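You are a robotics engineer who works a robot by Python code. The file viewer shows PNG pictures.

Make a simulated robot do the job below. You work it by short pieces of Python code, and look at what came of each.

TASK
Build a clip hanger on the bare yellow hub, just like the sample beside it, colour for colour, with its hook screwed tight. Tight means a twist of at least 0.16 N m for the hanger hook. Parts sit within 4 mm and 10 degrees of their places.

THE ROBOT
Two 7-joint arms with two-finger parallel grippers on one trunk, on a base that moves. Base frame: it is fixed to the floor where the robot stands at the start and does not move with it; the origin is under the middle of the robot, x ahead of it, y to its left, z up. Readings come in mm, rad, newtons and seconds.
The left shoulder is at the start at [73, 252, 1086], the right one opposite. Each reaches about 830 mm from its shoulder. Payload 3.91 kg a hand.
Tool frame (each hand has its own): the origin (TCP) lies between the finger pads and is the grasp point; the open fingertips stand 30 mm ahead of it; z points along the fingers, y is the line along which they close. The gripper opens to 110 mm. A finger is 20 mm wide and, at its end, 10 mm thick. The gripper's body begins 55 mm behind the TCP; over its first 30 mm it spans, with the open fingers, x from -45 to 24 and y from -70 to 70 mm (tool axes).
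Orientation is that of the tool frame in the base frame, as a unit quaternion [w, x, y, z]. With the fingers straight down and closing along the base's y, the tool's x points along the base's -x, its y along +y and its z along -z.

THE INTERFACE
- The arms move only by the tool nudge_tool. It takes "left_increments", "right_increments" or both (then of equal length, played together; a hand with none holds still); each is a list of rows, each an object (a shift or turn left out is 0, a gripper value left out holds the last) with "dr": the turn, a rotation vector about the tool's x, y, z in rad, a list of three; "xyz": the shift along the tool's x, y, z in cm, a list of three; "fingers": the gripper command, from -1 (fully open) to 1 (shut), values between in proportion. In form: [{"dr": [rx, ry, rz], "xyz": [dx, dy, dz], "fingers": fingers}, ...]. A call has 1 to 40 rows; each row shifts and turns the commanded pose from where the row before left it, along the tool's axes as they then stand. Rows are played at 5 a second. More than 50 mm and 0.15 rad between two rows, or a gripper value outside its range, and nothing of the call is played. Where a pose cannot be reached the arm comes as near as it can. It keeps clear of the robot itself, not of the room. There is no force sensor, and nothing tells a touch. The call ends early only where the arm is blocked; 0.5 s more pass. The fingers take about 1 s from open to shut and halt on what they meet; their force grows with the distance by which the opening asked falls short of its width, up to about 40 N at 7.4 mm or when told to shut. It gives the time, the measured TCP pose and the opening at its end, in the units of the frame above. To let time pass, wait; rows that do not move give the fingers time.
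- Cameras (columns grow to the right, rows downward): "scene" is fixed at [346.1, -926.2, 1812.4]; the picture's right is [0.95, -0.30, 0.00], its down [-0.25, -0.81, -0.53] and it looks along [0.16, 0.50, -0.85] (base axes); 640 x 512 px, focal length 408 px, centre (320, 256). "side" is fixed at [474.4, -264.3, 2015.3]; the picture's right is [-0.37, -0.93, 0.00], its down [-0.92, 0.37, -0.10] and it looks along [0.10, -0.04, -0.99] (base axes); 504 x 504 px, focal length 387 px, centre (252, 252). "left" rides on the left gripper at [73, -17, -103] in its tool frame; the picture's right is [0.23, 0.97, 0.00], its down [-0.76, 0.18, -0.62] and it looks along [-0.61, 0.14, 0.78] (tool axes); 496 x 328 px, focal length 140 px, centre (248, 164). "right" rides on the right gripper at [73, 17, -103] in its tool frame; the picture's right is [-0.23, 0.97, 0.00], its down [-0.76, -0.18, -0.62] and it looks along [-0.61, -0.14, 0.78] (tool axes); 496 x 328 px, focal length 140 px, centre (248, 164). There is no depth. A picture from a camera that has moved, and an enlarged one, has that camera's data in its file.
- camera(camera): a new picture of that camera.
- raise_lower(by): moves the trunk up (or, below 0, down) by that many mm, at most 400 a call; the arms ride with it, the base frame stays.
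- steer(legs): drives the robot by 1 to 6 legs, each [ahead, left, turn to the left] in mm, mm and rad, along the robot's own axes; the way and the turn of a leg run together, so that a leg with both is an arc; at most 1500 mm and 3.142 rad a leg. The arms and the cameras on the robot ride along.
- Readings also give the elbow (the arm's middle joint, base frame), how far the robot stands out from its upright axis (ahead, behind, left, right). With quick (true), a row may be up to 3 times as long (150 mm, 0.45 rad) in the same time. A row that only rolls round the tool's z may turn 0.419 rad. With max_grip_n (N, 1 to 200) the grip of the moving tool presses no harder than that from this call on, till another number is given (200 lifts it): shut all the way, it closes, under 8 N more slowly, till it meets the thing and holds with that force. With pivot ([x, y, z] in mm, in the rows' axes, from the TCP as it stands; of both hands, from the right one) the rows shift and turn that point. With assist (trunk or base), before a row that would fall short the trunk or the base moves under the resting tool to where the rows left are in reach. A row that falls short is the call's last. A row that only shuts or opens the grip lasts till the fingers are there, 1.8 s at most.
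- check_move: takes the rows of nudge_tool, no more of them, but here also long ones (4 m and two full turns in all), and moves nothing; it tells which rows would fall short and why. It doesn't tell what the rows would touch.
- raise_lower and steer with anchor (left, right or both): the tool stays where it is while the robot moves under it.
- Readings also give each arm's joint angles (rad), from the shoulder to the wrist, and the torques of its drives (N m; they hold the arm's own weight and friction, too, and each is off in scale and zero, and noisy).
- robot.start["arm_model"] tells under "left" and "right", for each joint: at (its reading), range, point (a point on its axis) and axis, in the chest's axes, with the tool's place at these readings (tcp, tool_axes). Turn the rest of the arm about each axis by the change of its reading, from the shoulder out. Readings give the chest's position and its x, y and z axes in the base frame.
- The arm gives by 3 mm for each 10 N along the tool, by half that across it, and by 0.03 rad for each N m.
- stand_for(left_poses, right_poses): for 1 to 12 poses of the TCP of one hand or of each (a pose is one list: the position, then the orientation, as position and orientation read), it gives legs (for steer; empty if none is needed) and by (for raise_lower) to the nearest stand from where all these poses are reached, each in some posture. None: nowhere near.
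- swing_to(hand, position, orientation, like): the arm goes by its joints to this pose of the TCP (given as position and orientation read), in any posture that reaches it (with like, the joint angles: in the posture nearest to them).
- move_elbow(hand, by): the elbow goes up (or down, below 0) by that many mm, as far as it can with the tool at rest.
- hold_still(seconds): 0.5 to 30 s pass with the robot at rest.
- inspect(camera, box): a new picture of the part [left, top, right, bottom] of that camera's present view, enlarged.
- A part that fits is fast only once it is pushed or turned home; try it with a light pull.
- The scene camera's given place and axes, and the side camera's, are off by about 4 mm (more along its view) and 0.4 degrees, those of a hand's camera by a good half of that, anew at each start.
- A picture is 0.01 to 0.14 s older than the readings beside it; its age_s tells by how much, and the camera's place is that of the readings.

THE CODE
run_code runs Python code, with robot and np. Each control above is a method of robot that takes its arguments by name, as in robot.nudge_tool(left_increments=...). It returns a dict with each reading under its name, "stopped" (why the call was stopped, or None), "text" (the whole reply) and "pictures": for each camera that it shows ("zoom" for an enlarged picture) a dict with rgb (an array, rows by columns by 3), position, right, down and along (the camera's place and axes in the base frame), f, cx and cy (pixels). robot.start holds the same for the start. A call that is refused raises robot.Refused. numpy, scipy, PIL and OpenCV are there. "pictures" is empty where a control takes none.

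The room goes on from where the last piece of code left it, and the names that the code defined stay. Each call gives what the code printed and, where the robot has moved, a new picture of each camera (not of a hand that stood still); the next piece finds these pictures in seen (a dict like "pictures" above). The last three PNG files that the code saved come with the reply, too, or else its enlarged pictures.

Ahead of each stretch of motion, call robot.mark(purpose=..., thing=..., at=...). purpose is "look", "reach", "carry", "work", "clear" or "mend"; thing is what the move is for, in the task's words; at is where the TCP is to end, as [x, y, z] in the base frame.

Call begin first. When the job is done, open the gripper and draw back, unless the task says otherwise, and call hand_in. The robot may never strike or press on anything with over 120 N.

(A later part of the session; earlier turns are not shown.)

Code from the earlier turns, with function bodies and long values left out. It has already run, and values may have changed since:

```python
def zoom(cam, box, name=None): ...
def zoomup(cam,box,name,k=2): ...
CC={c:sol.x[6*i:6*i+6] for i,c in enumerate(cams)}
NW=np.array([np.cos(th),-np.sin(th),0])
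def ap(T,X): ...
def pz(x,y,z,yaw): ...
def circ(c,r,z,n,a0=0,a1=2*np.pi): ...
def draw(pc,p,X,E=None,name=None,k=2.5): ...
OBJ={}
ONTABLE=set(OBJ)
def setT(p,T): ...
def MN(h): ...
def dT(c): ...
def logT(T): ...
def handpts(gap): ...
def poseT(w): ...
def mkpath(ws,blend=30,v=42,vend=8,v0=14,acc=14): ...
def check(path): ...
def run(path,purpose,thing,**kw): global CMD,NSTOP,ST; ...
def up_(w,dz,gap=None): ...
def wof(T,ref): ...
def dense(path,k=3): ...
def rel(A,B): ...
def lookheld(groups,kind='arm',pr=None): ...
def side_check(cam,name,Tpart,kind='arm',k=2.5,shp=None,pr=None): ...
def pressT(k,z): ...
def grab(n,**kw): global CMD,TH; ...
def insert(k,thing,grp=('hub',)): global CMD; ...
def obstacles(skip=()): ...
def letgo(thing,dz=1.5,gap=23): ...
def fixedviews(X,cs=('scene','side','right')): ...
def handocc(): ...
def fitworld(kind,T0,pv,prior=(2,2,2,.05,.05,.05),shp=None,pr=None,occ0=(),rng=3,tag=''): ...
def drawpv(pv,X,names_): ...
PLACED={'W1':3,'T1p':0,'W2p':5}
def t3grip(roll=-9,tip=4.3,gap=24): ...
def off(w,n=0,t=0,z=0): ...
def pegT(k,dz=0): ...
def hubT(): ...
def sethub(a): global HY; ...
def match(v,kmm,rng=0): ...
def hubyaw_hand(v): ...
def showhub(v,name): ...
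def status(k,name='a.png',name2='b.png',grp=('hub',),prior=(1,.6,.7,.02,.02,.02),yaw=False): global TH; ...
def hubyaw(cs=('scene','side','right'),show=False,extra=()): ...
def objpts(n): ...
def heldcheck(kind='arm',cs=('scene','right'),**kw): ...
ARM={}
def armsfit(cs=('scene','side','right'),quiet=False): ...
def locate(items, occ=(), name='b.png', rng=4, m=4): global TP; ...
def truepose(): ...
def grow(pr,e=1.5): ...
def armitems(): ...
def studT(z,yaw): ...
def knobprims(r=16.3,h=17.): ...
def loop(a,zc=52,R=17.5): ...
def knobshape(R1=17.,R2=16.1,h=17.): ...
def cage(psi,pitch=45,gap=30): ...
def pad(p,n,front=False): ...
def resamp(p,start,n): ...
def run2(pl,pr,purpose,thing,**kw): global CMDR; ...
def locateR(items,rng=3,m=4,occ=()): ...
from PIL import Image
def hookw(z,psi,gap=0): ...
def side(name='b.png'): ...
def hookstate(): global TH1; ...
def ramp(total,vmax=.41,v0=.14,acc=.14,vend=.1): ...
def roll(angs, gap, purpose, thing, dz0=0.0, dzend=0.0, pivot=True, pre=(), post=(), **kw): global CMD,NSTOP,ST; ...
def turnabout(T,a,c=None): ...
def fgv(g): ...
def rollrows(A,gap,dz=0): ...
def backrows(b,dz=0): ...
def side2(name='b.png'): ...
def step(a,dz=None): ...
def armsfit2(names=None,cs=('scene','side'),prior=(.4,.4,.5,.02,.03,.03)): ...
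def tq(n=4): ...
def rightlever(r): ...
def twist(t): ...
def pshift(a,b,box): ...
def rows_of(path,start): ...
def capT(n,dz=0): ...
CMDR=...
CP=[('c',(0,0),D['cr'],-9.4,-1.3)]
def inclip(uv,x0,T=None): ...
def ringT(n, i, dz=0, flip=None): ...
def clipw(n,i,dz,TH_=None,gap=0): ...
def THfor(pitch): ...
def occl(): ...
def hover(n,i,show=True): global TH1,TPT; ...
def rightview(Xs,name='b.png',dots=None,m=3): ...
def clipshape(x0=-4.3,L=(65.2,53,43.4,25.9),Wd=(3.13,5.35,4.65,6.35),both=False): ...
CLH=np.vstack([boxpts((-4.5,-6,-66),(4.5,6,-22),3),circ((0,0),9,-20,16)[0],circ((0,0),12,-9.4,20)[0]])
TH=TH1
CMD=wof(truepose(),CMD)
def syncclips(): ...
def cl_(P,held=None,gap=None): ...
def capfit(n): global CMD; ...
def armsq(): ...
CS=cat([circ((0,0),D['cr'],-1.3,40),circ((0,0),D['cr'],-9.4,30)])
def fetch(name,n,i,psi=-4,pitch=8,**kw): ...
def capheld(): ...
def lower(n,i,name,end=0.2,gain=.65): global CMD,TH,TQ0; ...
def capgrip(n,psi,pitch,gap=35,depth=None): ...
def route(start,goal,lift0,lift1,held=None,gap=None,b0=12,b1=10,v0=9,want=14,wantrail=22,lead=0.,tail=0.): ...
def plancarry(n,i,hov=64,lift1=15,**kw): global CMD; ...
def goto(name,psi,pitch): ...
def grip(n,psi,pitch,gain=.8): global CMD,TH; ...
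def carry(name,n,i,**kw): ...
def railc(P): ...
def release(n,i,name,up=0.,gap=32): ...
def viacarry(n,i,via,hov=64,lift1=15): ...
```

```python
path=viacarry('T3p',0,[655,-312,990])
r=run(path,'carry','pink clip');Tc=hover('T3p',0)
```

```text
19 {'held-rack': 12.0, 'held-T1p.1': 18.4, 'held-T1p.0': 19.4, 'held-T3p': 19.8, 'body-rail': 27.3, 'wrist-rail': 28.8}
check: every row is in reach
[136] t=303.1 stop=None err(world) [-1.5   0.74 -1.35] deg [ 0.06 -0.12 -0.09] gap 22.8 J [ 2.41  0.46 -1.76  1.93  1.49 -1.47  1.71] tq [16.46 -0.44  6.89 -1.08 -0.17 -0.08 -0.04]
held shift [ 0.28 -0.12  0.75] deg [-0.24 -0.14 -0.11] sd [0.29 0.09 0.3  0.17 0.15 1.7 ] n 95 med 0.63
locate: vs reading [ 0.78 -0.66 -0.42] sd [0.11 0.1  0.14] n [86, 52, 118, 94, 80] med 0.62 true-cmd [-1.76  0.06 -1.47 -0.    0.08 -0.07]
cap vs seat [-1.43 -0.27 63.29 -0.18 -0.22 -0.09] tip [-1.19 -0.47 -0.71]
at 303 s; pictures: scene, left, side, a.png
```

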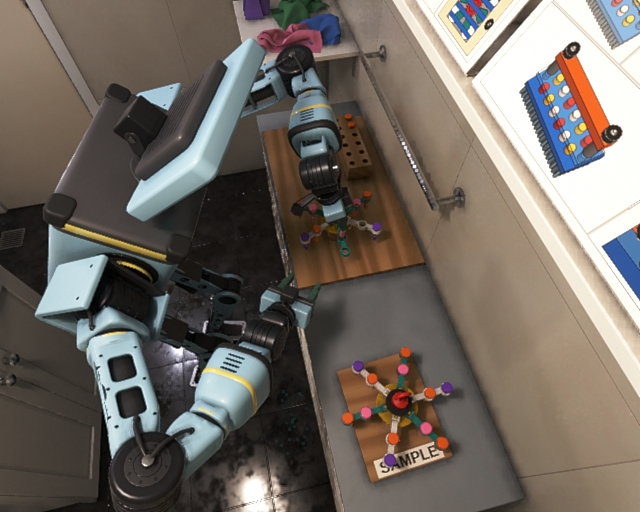

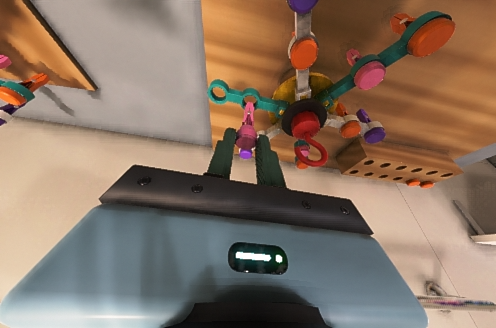

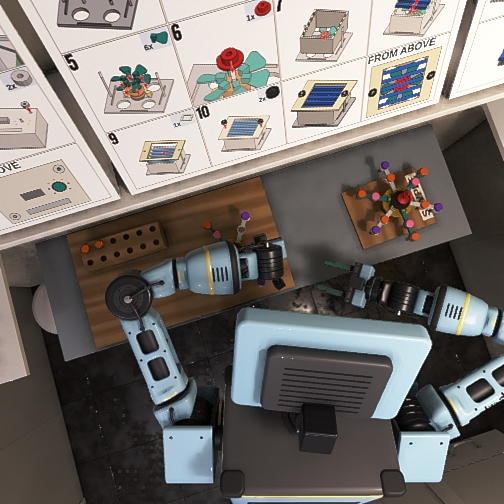

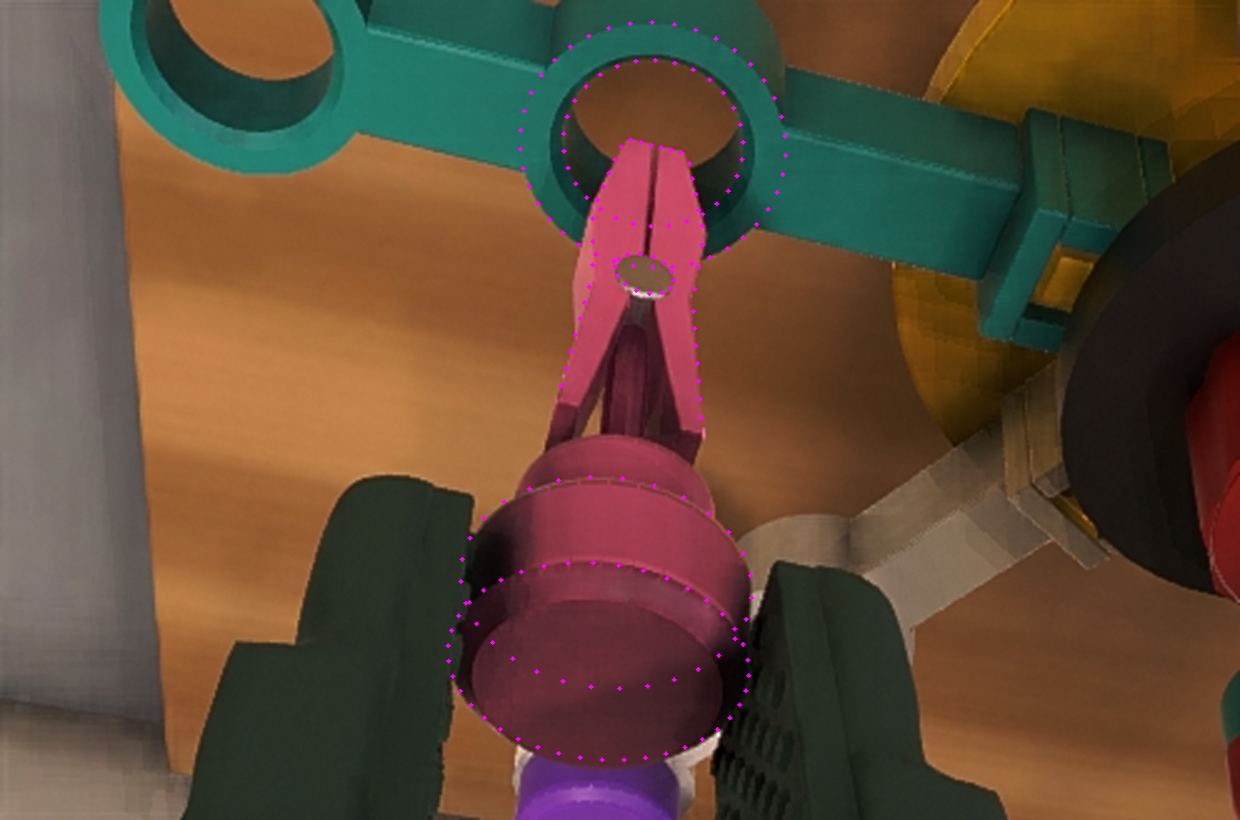

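```python
lower('T3p',0,'cB3',gain=.7)
```

```text
{'body-hook': 10.5}
[137] t=305.2 stop=None err(world) [0.42 1.4  0.28] deg [-0.06  0.35 -0.01] gap 22.8 J [ 2.29  0.45 -1.83  1.93  1.36 -1.4   1.76] tq [16.34  0.57  6.73 -0.3  -0.1  -0.1   0.11]
torque change [-0.12  1.01 -0.16]
at 305 s; pictures: scene, left, side, a.png
```

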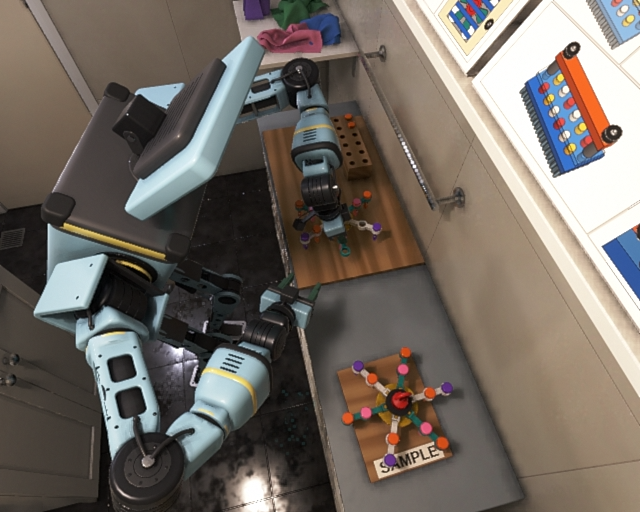

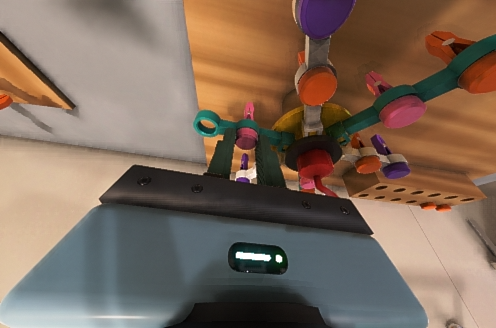

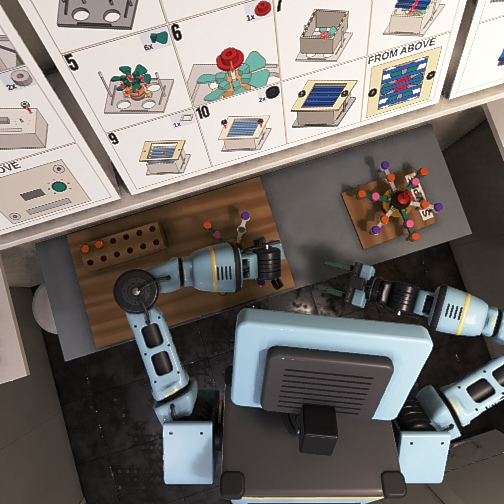

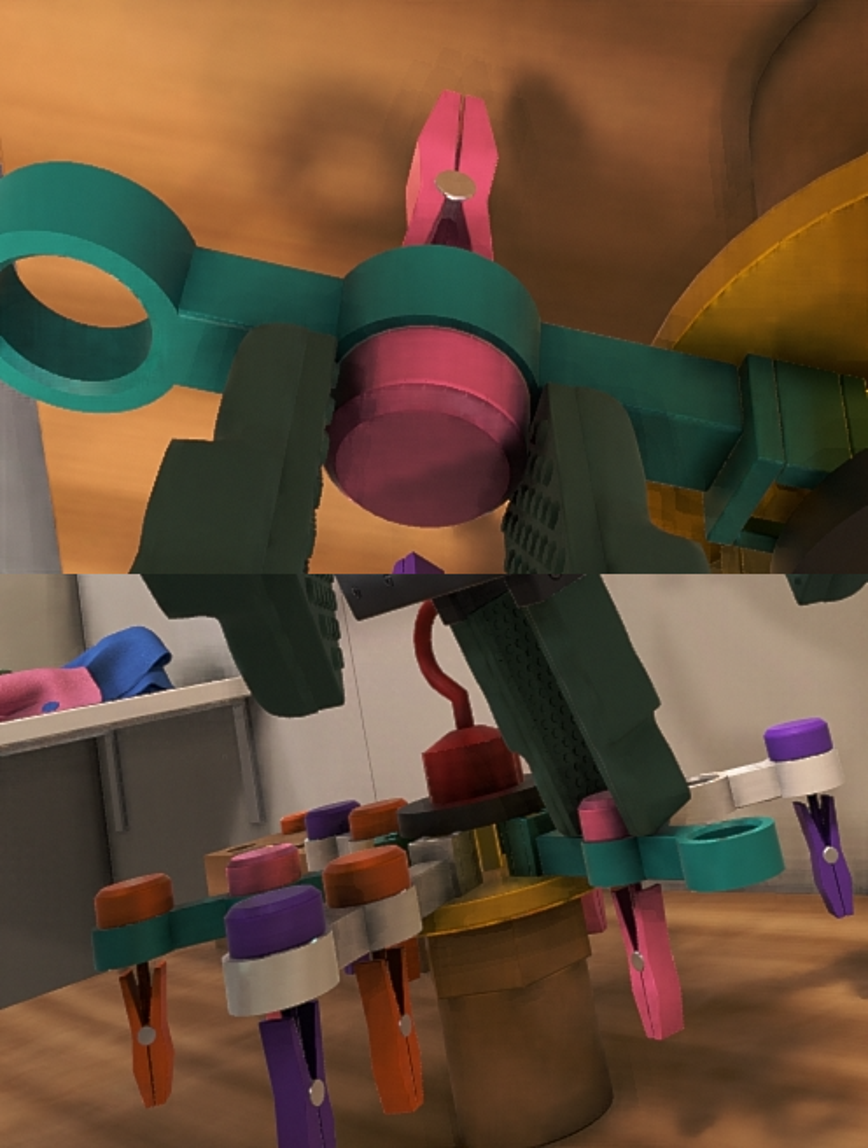

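```python
release('T3p',0,'cB3',0.4)
def viago(name,psi,pitch,via,lift=36):
    H=up_(capgrip(name,psi,pitch,32),15);a=up_(CMD,lift);b=up_(H,14);m=a+(b-a)*.2;m[:3]=via
    p=mkpath([CMD,a,m,b,H],blend=[12,75,10],v=42,v0=9,acc=12,vend=7)
    res=cl_(dense(p,2)[3:-3]);print(len(p),{f'{a}-{b}':v[0] for (a,b),v in sorted(res.items(),key=lambda t:t[1][0]) if v[0]<(30 if b=='rail' else 22)});check(p);return p
path=viago('cB4',-4,18,[665,-315,945])
```

```text
[138] t=305.9 stop=None err(world) [ 0.32  1.6  -0.12] deg [-0.07  0.24 -0.01] gap 31.7 J [ 2.29  0.45 -1.83  1.93  1.36 -1.4   1.76] tq [16.91 -0.49  7.16 -0.91 -0.08 -0.11  0.05]
17 {'fing-hook': 13.5, 'fing-cB4': 19.7, 'fing-T3p.0': 20.4, 'forearm-rail': 29.0}
check: every row is in reach
at 306 s; pictures: scene, left, side
```

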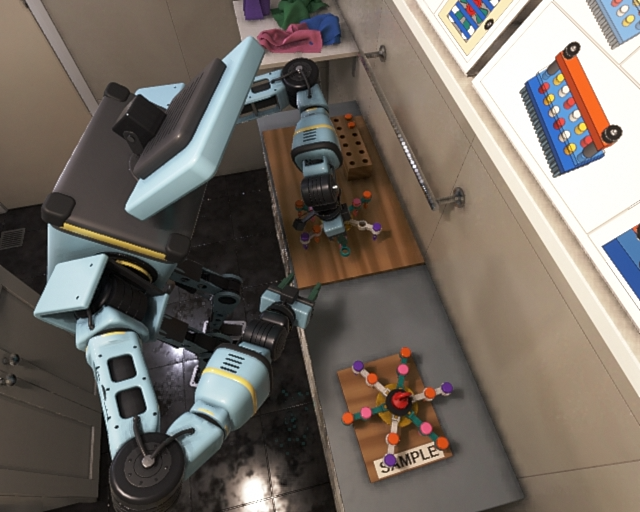

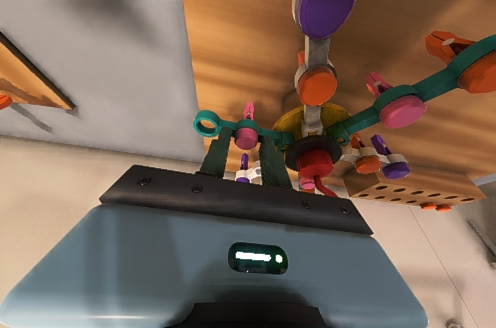

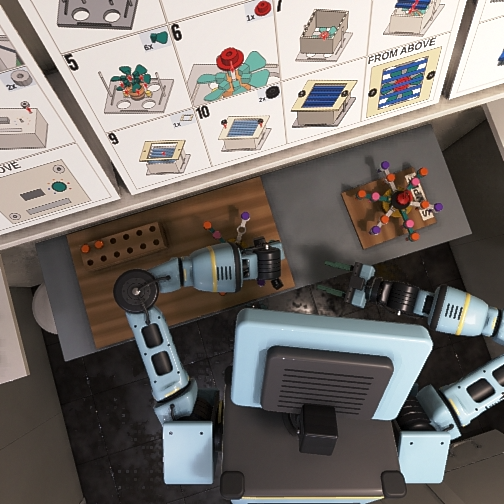

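```python
def capfit(n):
    near=sorted([m for m in OBJ if m[0]=='c'],key=lambda m:np.linalg.norm(OBJ[m]['p'][:2]-OBJ[n]['p'][:2])+(0 if m in ONTABLE else 8))[:5]
    hole=circ((0,0),9.85,-9.5,36)
    it=[(pz(*capT(m)[:3,3],np.radians(CMD[3])),)+((CS,CP) if m in ONTABLE else (hole,[])) for m in near]
    pv=locate(it,m=3);w=wof(truepose(),CMD);w[6]=CMD[6]
    p=pv[0][0];pc=setT(p,truepose()@MN('left')@dT(CC['left']));draw(pc,p,np.vstack([q[1] for q in pv]),name='c.png')
    return w
r=run(path,'reach','orange clip')
grip('cB4',-4,18)
Tc=carry('cB4','W2p',0)
```

```text
[139] t=309.6 stop=None err(world) [2.87 1.51 0.85] deg [-0.27  0.27 -0.11] gap 31.7 J [ 2.26  1.41 -1.83  1.56  1.46 -1.18  0.48] tq [10.77 -3.1   7.34 -0.35 -0.06  0.21  0.05]
locate: vs reading [ 1.08 -1.3  -0.33] sd [0.08 0.08 0.16] n [55, 48, 36, 36, 36] med 0.65 true-cmd [ 1.44  0.51  0.54  0.   -0.25  0.4 ]
[140] t=311.2 stop=None err(world) [0.17 0.61 0.95] deg [ 0.18  0.03 -0.03] gap 22.6 J [ 2.25  1.41 -1.88  1.57  1.44 -1.13  0.5 ] tq [11.02 -3.82  7.77 -0.12 -0.06  0.1   0.  ]
held shift [-0.52 -0.04  1.16] deg [-0.05 -0.18 -0.  ] sd [0.43 0.11 0.44 0.27 0.26 0.06] n 43 med 0.61
hub 22.05 yaws [-0.14  0.38  0.21  0.04 -0.17 -0.32] droop [-0.53 -0.41 -0.05 -0.33 -0.44 -0.31] z [0.18 0.07 0.64 0.25 0.1  0.41]
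route (-25, 0.5, 20) rows 16 score -0.4 {'held-rack': 11.6, 'held-T1p.0': 13.0, 'held-T1p.1': 13.2, 'body-rail': 24.6, 'wrist-rail': 29.4}
hover [ 658.45 -312.18  955.17   52.51   18.     -0.      0.  ] {'body-rail': 25.6, 'wrist-rail': 22.8, 'forearm-rail': 36.7}
[141] t=315.6 stop=None err(world) [-0.75  0.48 -1.97] deg [-0.02 -0.22 -0.14] gap 22.6 J [ 2.36  0.36 -1.79  1.52  1.61 -1.69  2.41] tq [19.84  0.21  7.11 -1.14 -0.11 -0.19  0.01]
held shift [0.22 0.06 0.52] deg [-0.16  0.31  0.55] sd [0.28 0.09 0.29 0.18 0.15 1.69] n 93 med 0.51
locate: vs reading [1.13 0.2  0.67] sd [0.11 0.1  0.15] n [95, 51, 104, 86, 77] med 0.62 true-cmd [-0.48 -0.24 -2.93 -0.06  0.1   0.1 ]
cap vs seat [-0.23  0.25 61.6  -0.25  0.21  0.47] tip [-0.46 -0.03 -2.4 ]
at 316 s; pictures: scene, left, side, c.png, a.png
```

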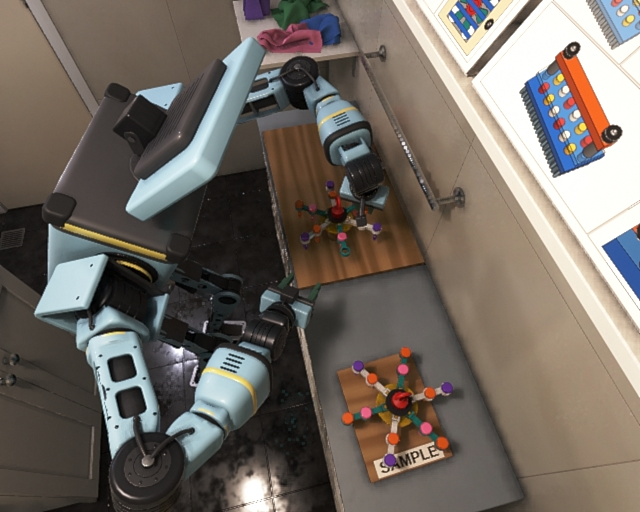

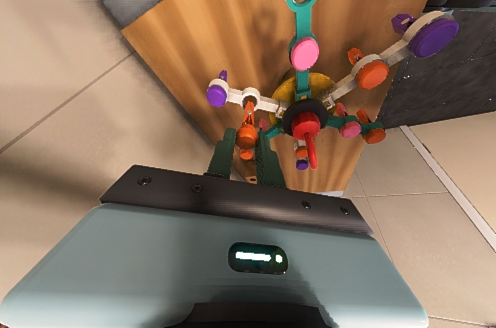

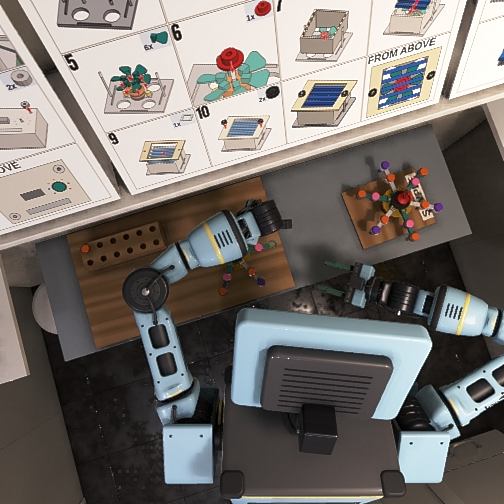

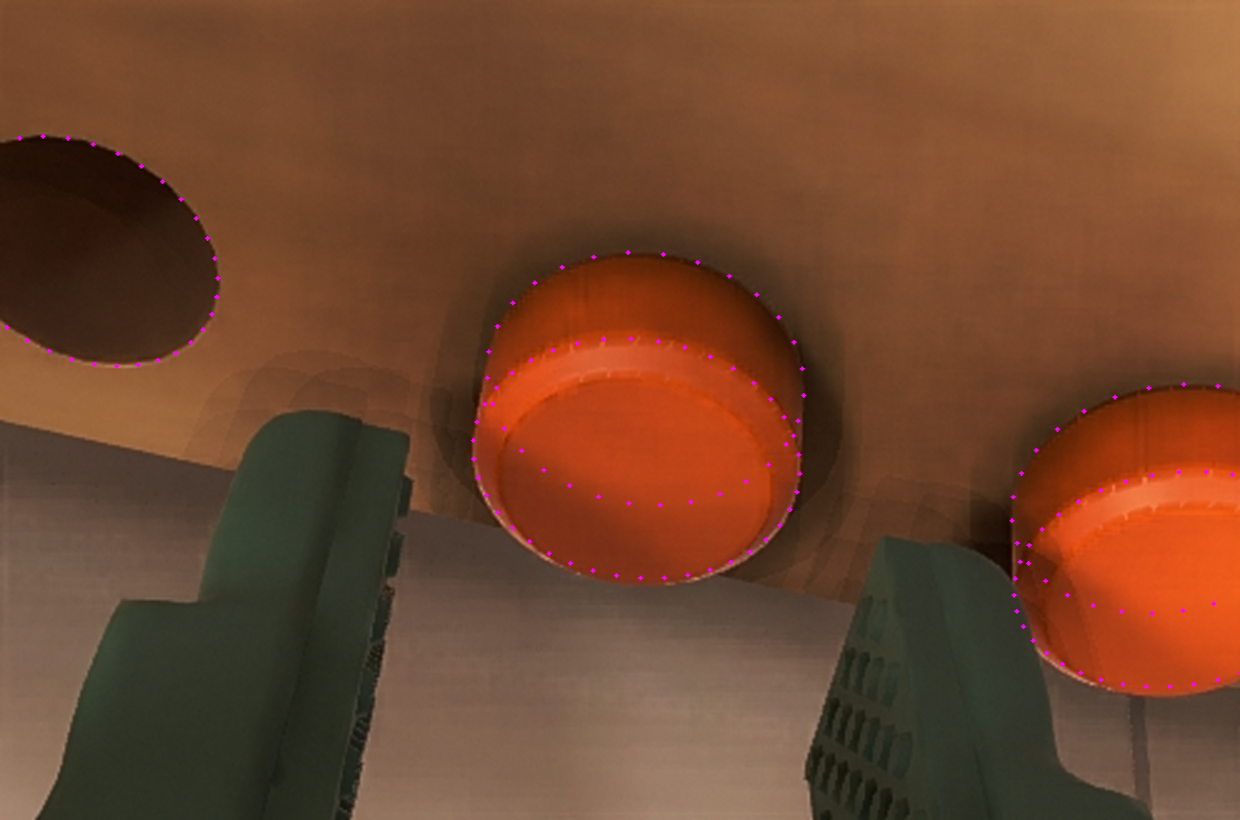

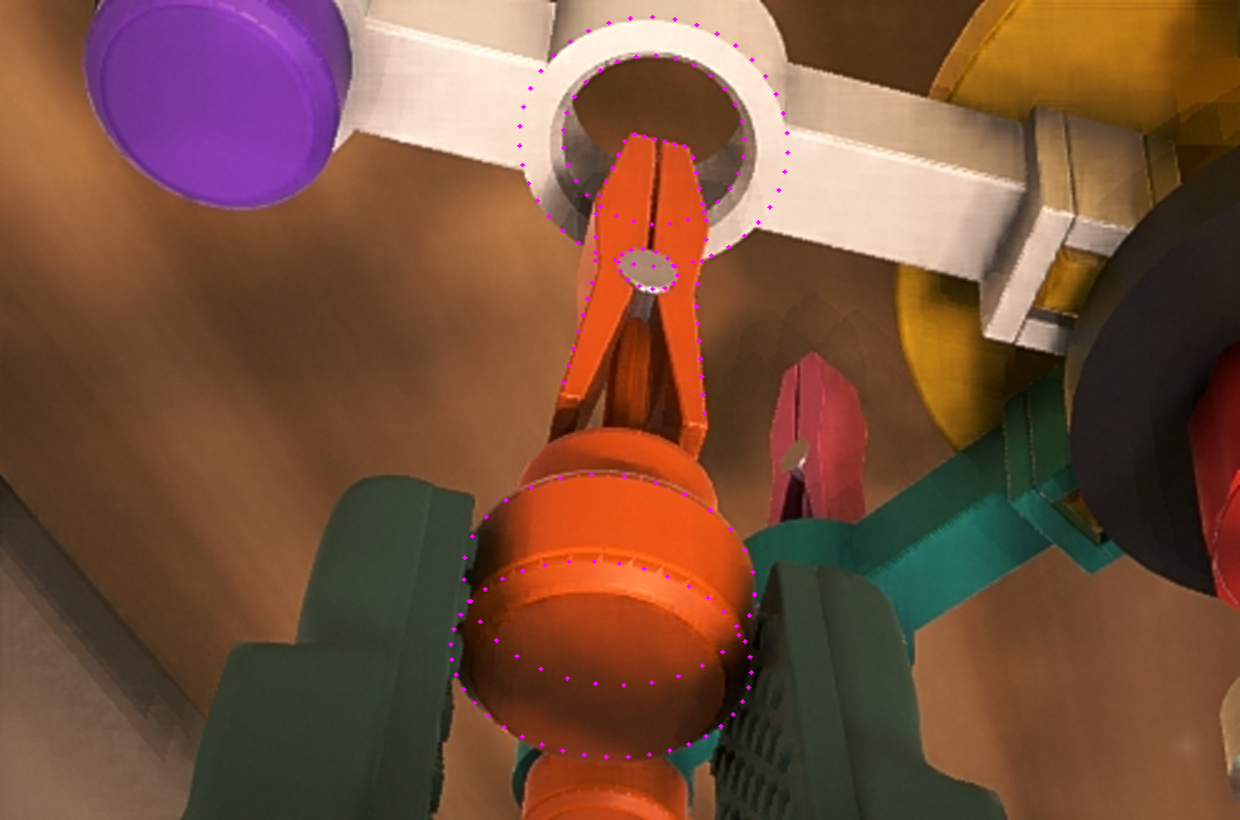

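```python
lower('W2p',0,'cB4',gain=.7)
```

```text
{'body-hook': 11.0, 'fing-W2p.1': 7.9}
[142] t=317.7 stop=None err(world) [1.09 1.5  0.79] deg [ 0.19 -0.01  0.21] gap 22.6 J [ 2.26  0.35 -1.84  1.52  1.52 -1.61  2.44] tq [19.17 -0.62  6.85 -0.89 -0.24 -0.07  0.04]
torque change [-0.67 -0.83 -0.26]
at 318 s; pictures: scene, left, side, a.png
```

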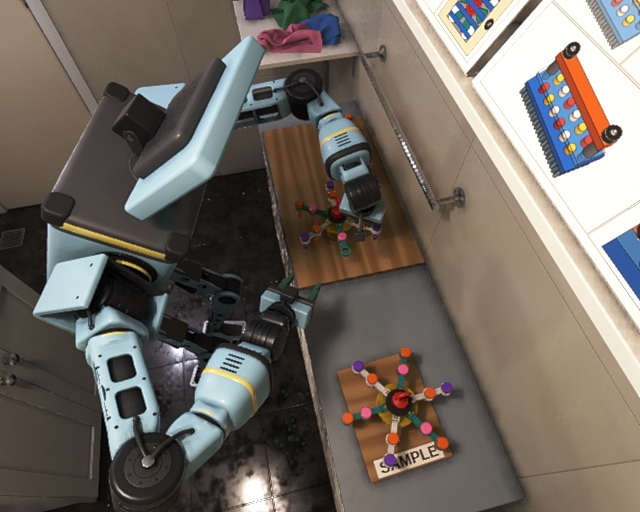

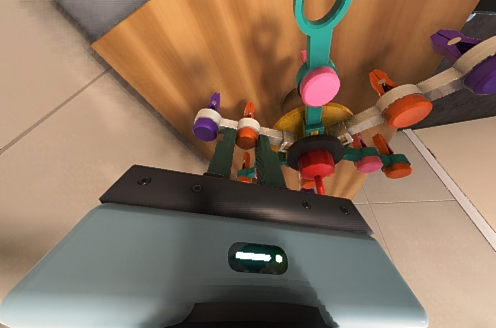

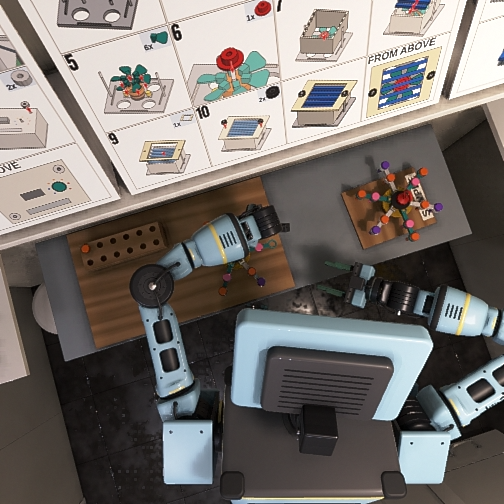

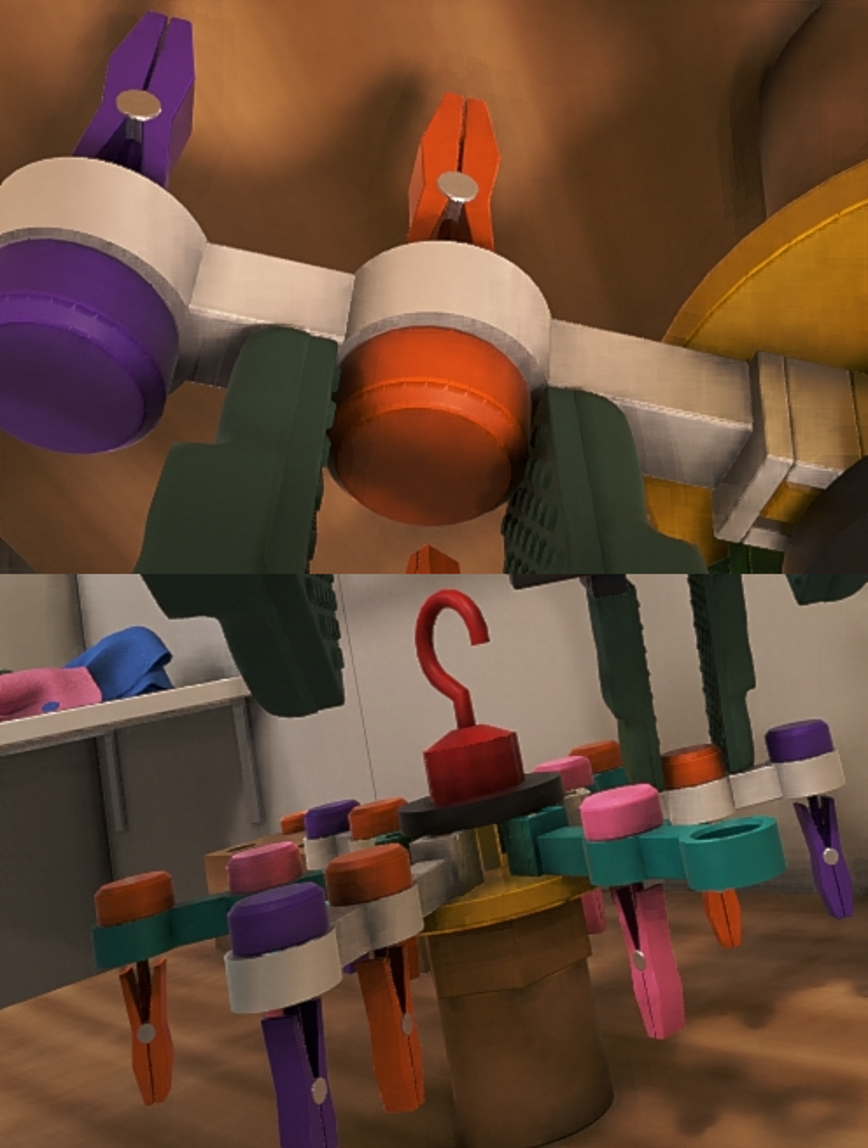

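```python
release('W2p',0,'cB4',0.4)
goto('cB5',-4,18);grip('cB5',-4,18);print(capheld())
armsq();path=viacarry('T3p',1,[652,-305,992])
```

```text
[143] t=318.3 stop=None err(world) [0.99 1.4  0.59] deg [ 0.25 -0.13  0.25] gap 31.8 J [ 2.26  0.35 -1.84  1.52  1.52 -1.61  2.44] tq [19.66 -0.29  6.53 -0.6  -0.08 -0.23  0.1 ]
route (-25, 0.3, 20) rows 18 score 2.2 {}
[144] t=322.4 stop=None err(world) [-0.17  0.84  2.15] deg [0.16 0.03 0.08] gap 31.8 J [ 2.27  1.46 -1.85  1.49  1.48 -1.17  0.37] tq [10.24 -4.92  7.65  0.33 -0.11  0.23  0.13]
locate: vs reading [ 0.83  0.04 -1.19] sd [0.08 0.08 0.17] n [55, 36, 36, 36, 36] med 0.51 true-cmd [-0.79  0.84  2.32  0.01 -0.06 -0.1 ]
[145] t=324.2 stop=None err(world) [ 0.43 -0.26 -0.75] deg [ 0.27 -0.09  0.1 ] gap 22.9 J [ 2.24  1.45 -1.86  1.49  1.48 -1.12  0.38] tq [10.25 -2.77  7.52  0.16 -0.01  0.23  0.07]
held shift [-0.34 -0.11  1.15] deg [-0.04 -0.16 -0.  ] sd [0.41 0.11 0.42 0.27 0.26 0.06] n 46 med 0.62
[-0.34 -0.11  1.15 -0.04 -0.16 -0.  ]
hub 22.34 yaws [-0.14  0.36  0.19  0.08 -0.22 -0.27] droop [-0.54 -0.38  0.08 -0.35 -0.52 -0.34] z [ 0.09 -0.02  0.66  0.21  0.13  0.47]
21 {'held-rack': 12.2, 'held-T3p.0': 19.4, 'held-T3p': 19.8, 'body-rail': 27.4, 'wrist-rail': 29.0}
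check: every row is in reach
at 324 s; pictures: scene, left, side, c.png
```

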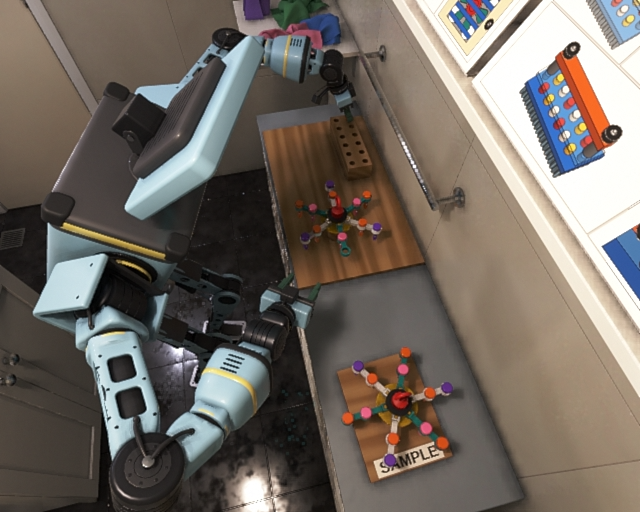

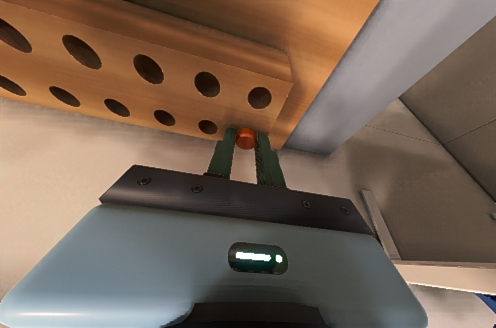

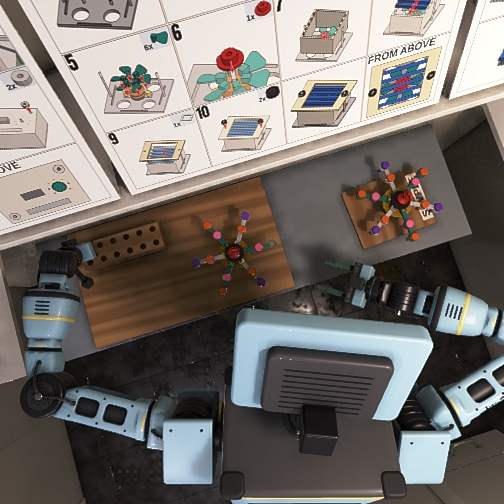

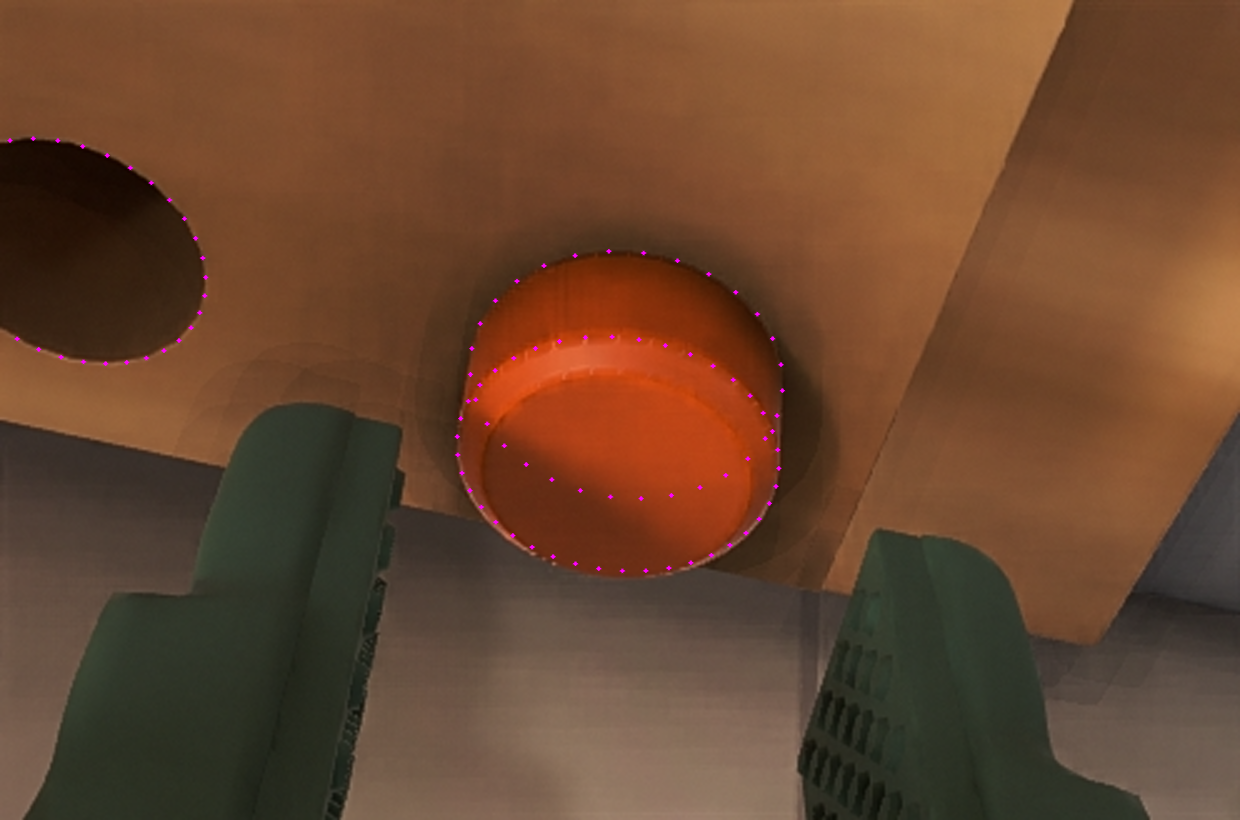

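```python
from scipy.spatial import cKDTree
XR=np.vstack([ap(poseT(CMDR),X*[1,-1,1]) for X in handpts(60).values()])
print('to right hand',min(cKDTree(XR).query(np.vstack([ap(poseT(clipw('T3p',1,dz)),X) for X in handpts(32).values()]))[0].min() for dz in(0,30,64,80)))
r=run(path,'carry','orange clip');Tc=hover('T3p',1)
```

```text
to right hand 47.86846774401333
[146] t=328.8 stop=None err(world) [ 2.12 -1.54  0.46] deg [0.06 0.02 0.38] gap 22.9 J [ 2.41  0.32 -1.77  1.79  1.52 -1.45  1.72] tq [16.97  0.11  7.1  -1.43 -0.21  0.05  0.02]
held shift [ 0.31 -0.    0.56] deg [-0.09  0.18  0.  ] sd [0.28 0.09 0.29 0.18 0.15 1.72] n 95 med 0.69
locate: vs reading [ 1.14 -0.1   0.75] sd [0.11 0.1  0.17] n [82, 33, 62, 109, 88, 63] med 0.65 true-cmd [ 1.45 -1.76 -1.21  0.37 -0.12 -0.15]
cap vs seat [ 1.93 -1.45 63.34  0.05  0.3   0.42] tip [ 1.6  -1.39 -0.66]
at 329 s; pictures: scene, left, side, a.png
```

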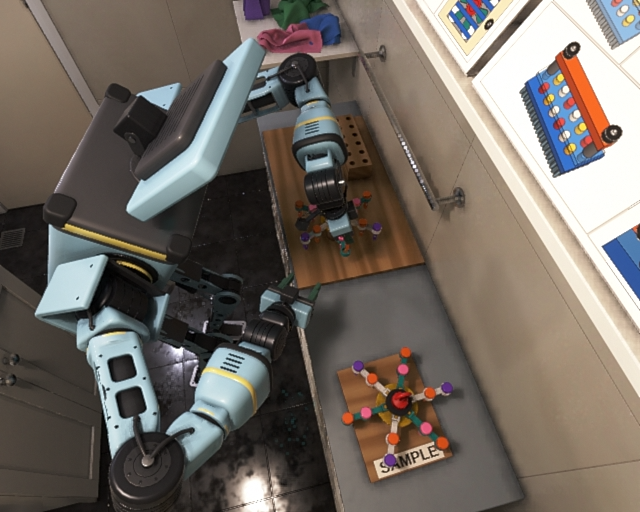

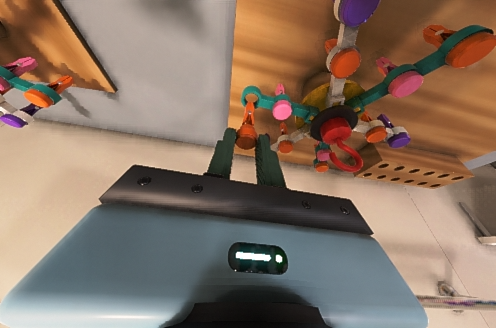

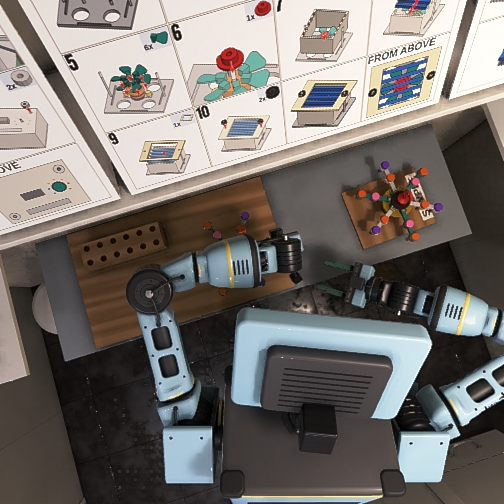

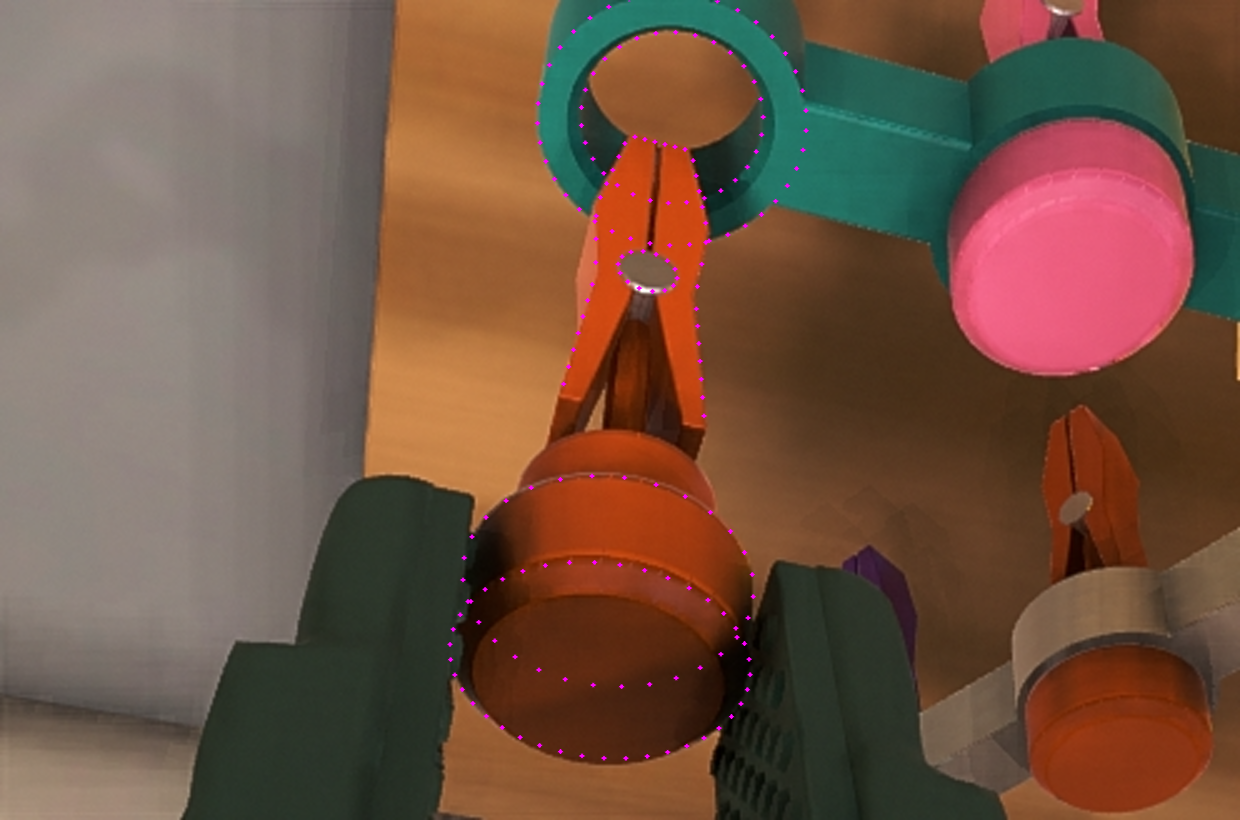

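```python
lower('T3p',1,'cB5',gain=.7)
```

```text
{'fing-T3p.0': 7.9}
[147] t=330.7 stop=None err(world) [ 1.5  -0.16  0.44] deg [-0.07 -0.15 -0.09] gap 22.9 J [ 2.33  0.31 -1.85  1.82  1.4  -1.37  1.78] tq [16.66 -0.79  7.09 -1.02 -0.18 -0.17  0.06]
torque change [-0.31 -0.9  -0.01]
at 331 s; pictures: scene, left, side, a.png
```

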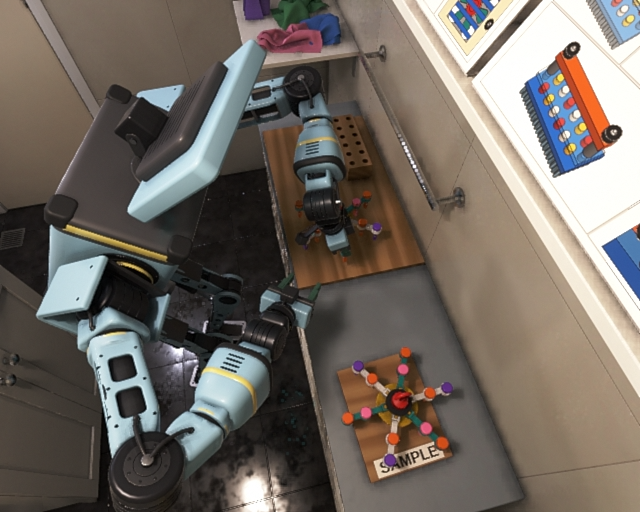

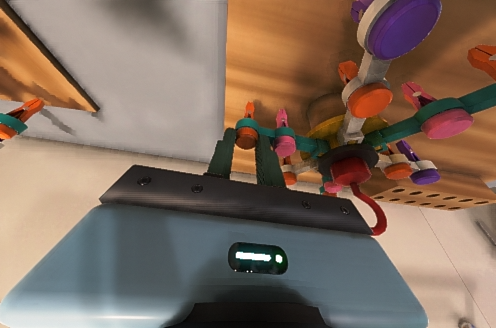

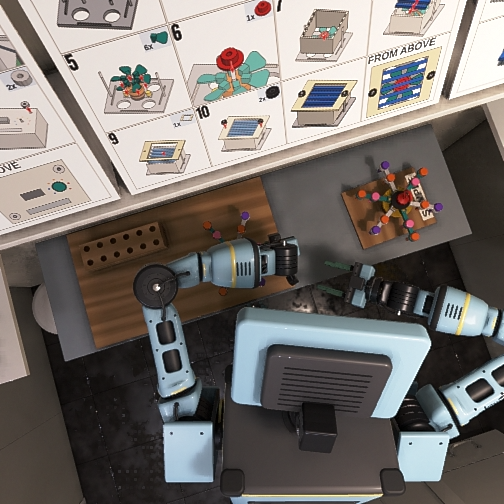

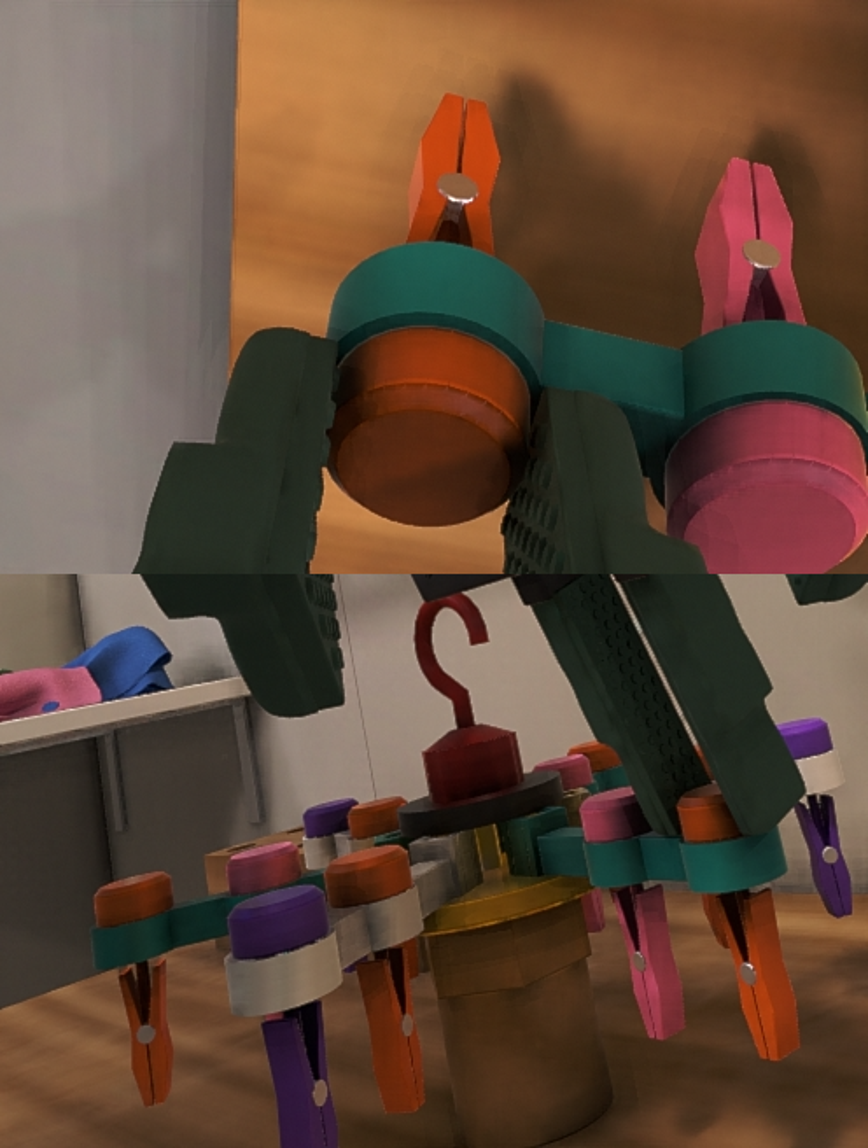

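```python
release('T3p',1,'cB5',0.4)
end=np.array([590,-30,1010,-8,12,0,80.])
a=up_(CMD,40);b=up_(CMD,118);b[1]+=25;b[6]=50
path=mkpath([CMD,a,b,end],blend=[15,45],v=42,v0=9,acc=12,vend=10)
res=cl_(dense(path,2)[3:]);print(len(path),{f'{a}-{b}':v[0] for (a,b),v in sorted(res.items(),key=lambda t:t[1][0]) if v[0]<35});check(path)
assert min(v[0] for v in res.values())>12
r=run(path,'clear','clip hanger')
```

```text
[148] t=331.4 stop=None err(world) [ 0.4   0.04 -0.96] deg [-0.05 -0.15 -0.2 ] gap 31.4 J [ 2.33  0.31 -1.85  1.82  1.4  -1.37  1.78] tq [16.73  0.53  6.22 -1.09  0.04 -0.31  0.06]
14 {'fing-T3p.1': 19.7, 'fing-T3p.0': 20.0, 'fing-T3p': 29.8, 'fing-hook': 32.0}
check: every row is in reach
[149] t=334.7 stop=None err(world) [ 2.   0.9 -2. ] deg [ 0.01 -0.31  0.05] gap 79.6 J [ 2.58  1.42 -1.67  2.27  1.67 -1.7   1.09] tq [ 8.47 -7.36  6.12 -0.78 -0.14 -0.03 -0.01]
at 335 s; pictures: scene, left, side
```

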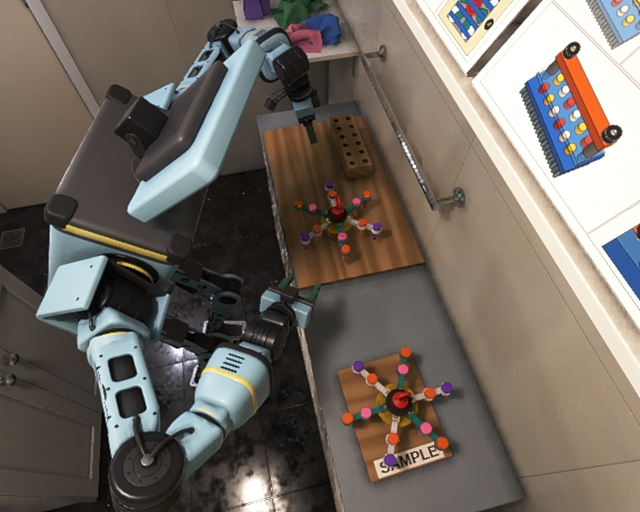

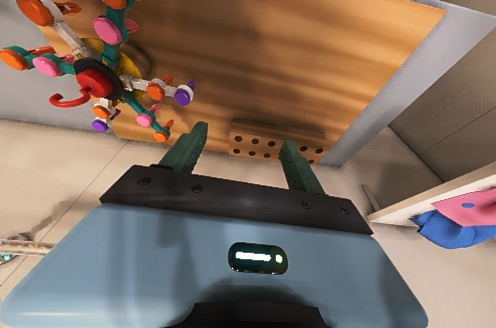

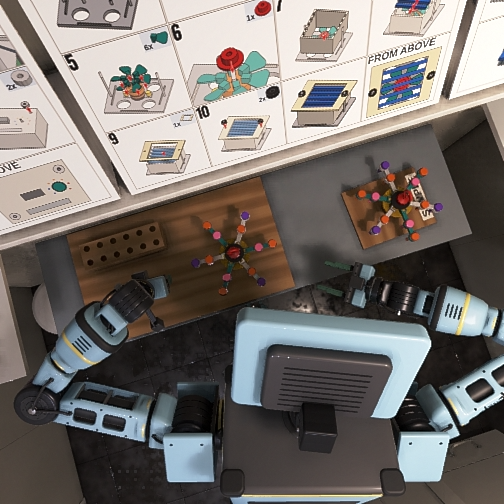

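```python
armsq();armsq()
for n,k in PLACED.items(): print(n,rel(pegT(k),ARM[n]))
a=zoom('side',[184,202,284,302]);b=zoom('side',[353,150,453,250])
Image.fromarray(np.hstack([a['rgb'],b['rgb']])).resize((1512,756),Image.BICUBIC).save('a.png')
zoomup('scene',[282,172,394,268],'b.png',2)
p=zoom('right',[205,68,320,144]);Image.fromarray((255*(p['rgb']/255.)**.8).astype(np.uint8)[::-1,::-1]).resize((1400,926),Image.BICUBIC).save('c.png')
```

```text
hub 22.64 yaws [-0.14  0.45  0.2  -0.03 -0.21 -0.28] droop [-0.44 -0.22  0.09 -1.53 -0.18 -0.29] z [ 0.05  0.15  0.66 -0.06  0.22  0.52]
hub 22.61 yaws [-0.1   0.41  0.21 -0.04 -0.19 -0.3 ] droop [-0.44 -0.18  0.08 -1.69 -0.33 -0.1 ] z [ 0.02  0.15  0.64 -0.15  0.16  0.56]
W1 [-0.39 -0.02  0.02  1.25 -0.44  0.51]
T1p [-0.09 -0.33  0.15 -2.06 -0.18  1.02]
W2p [-0.27  0.05  0.64  0.33  0.08  0.82]
T3p [-0.25  0.73 -0.15  0.28 -1.69  0.57]
T2p [-0.33  0.1   0.16  0.94 -0.33  0.42]
W3p [-0.12  0.34  0.56  0.34 -0.1   0.3 ]
at 335 s; pictures: a.png, b.png, c.png
```

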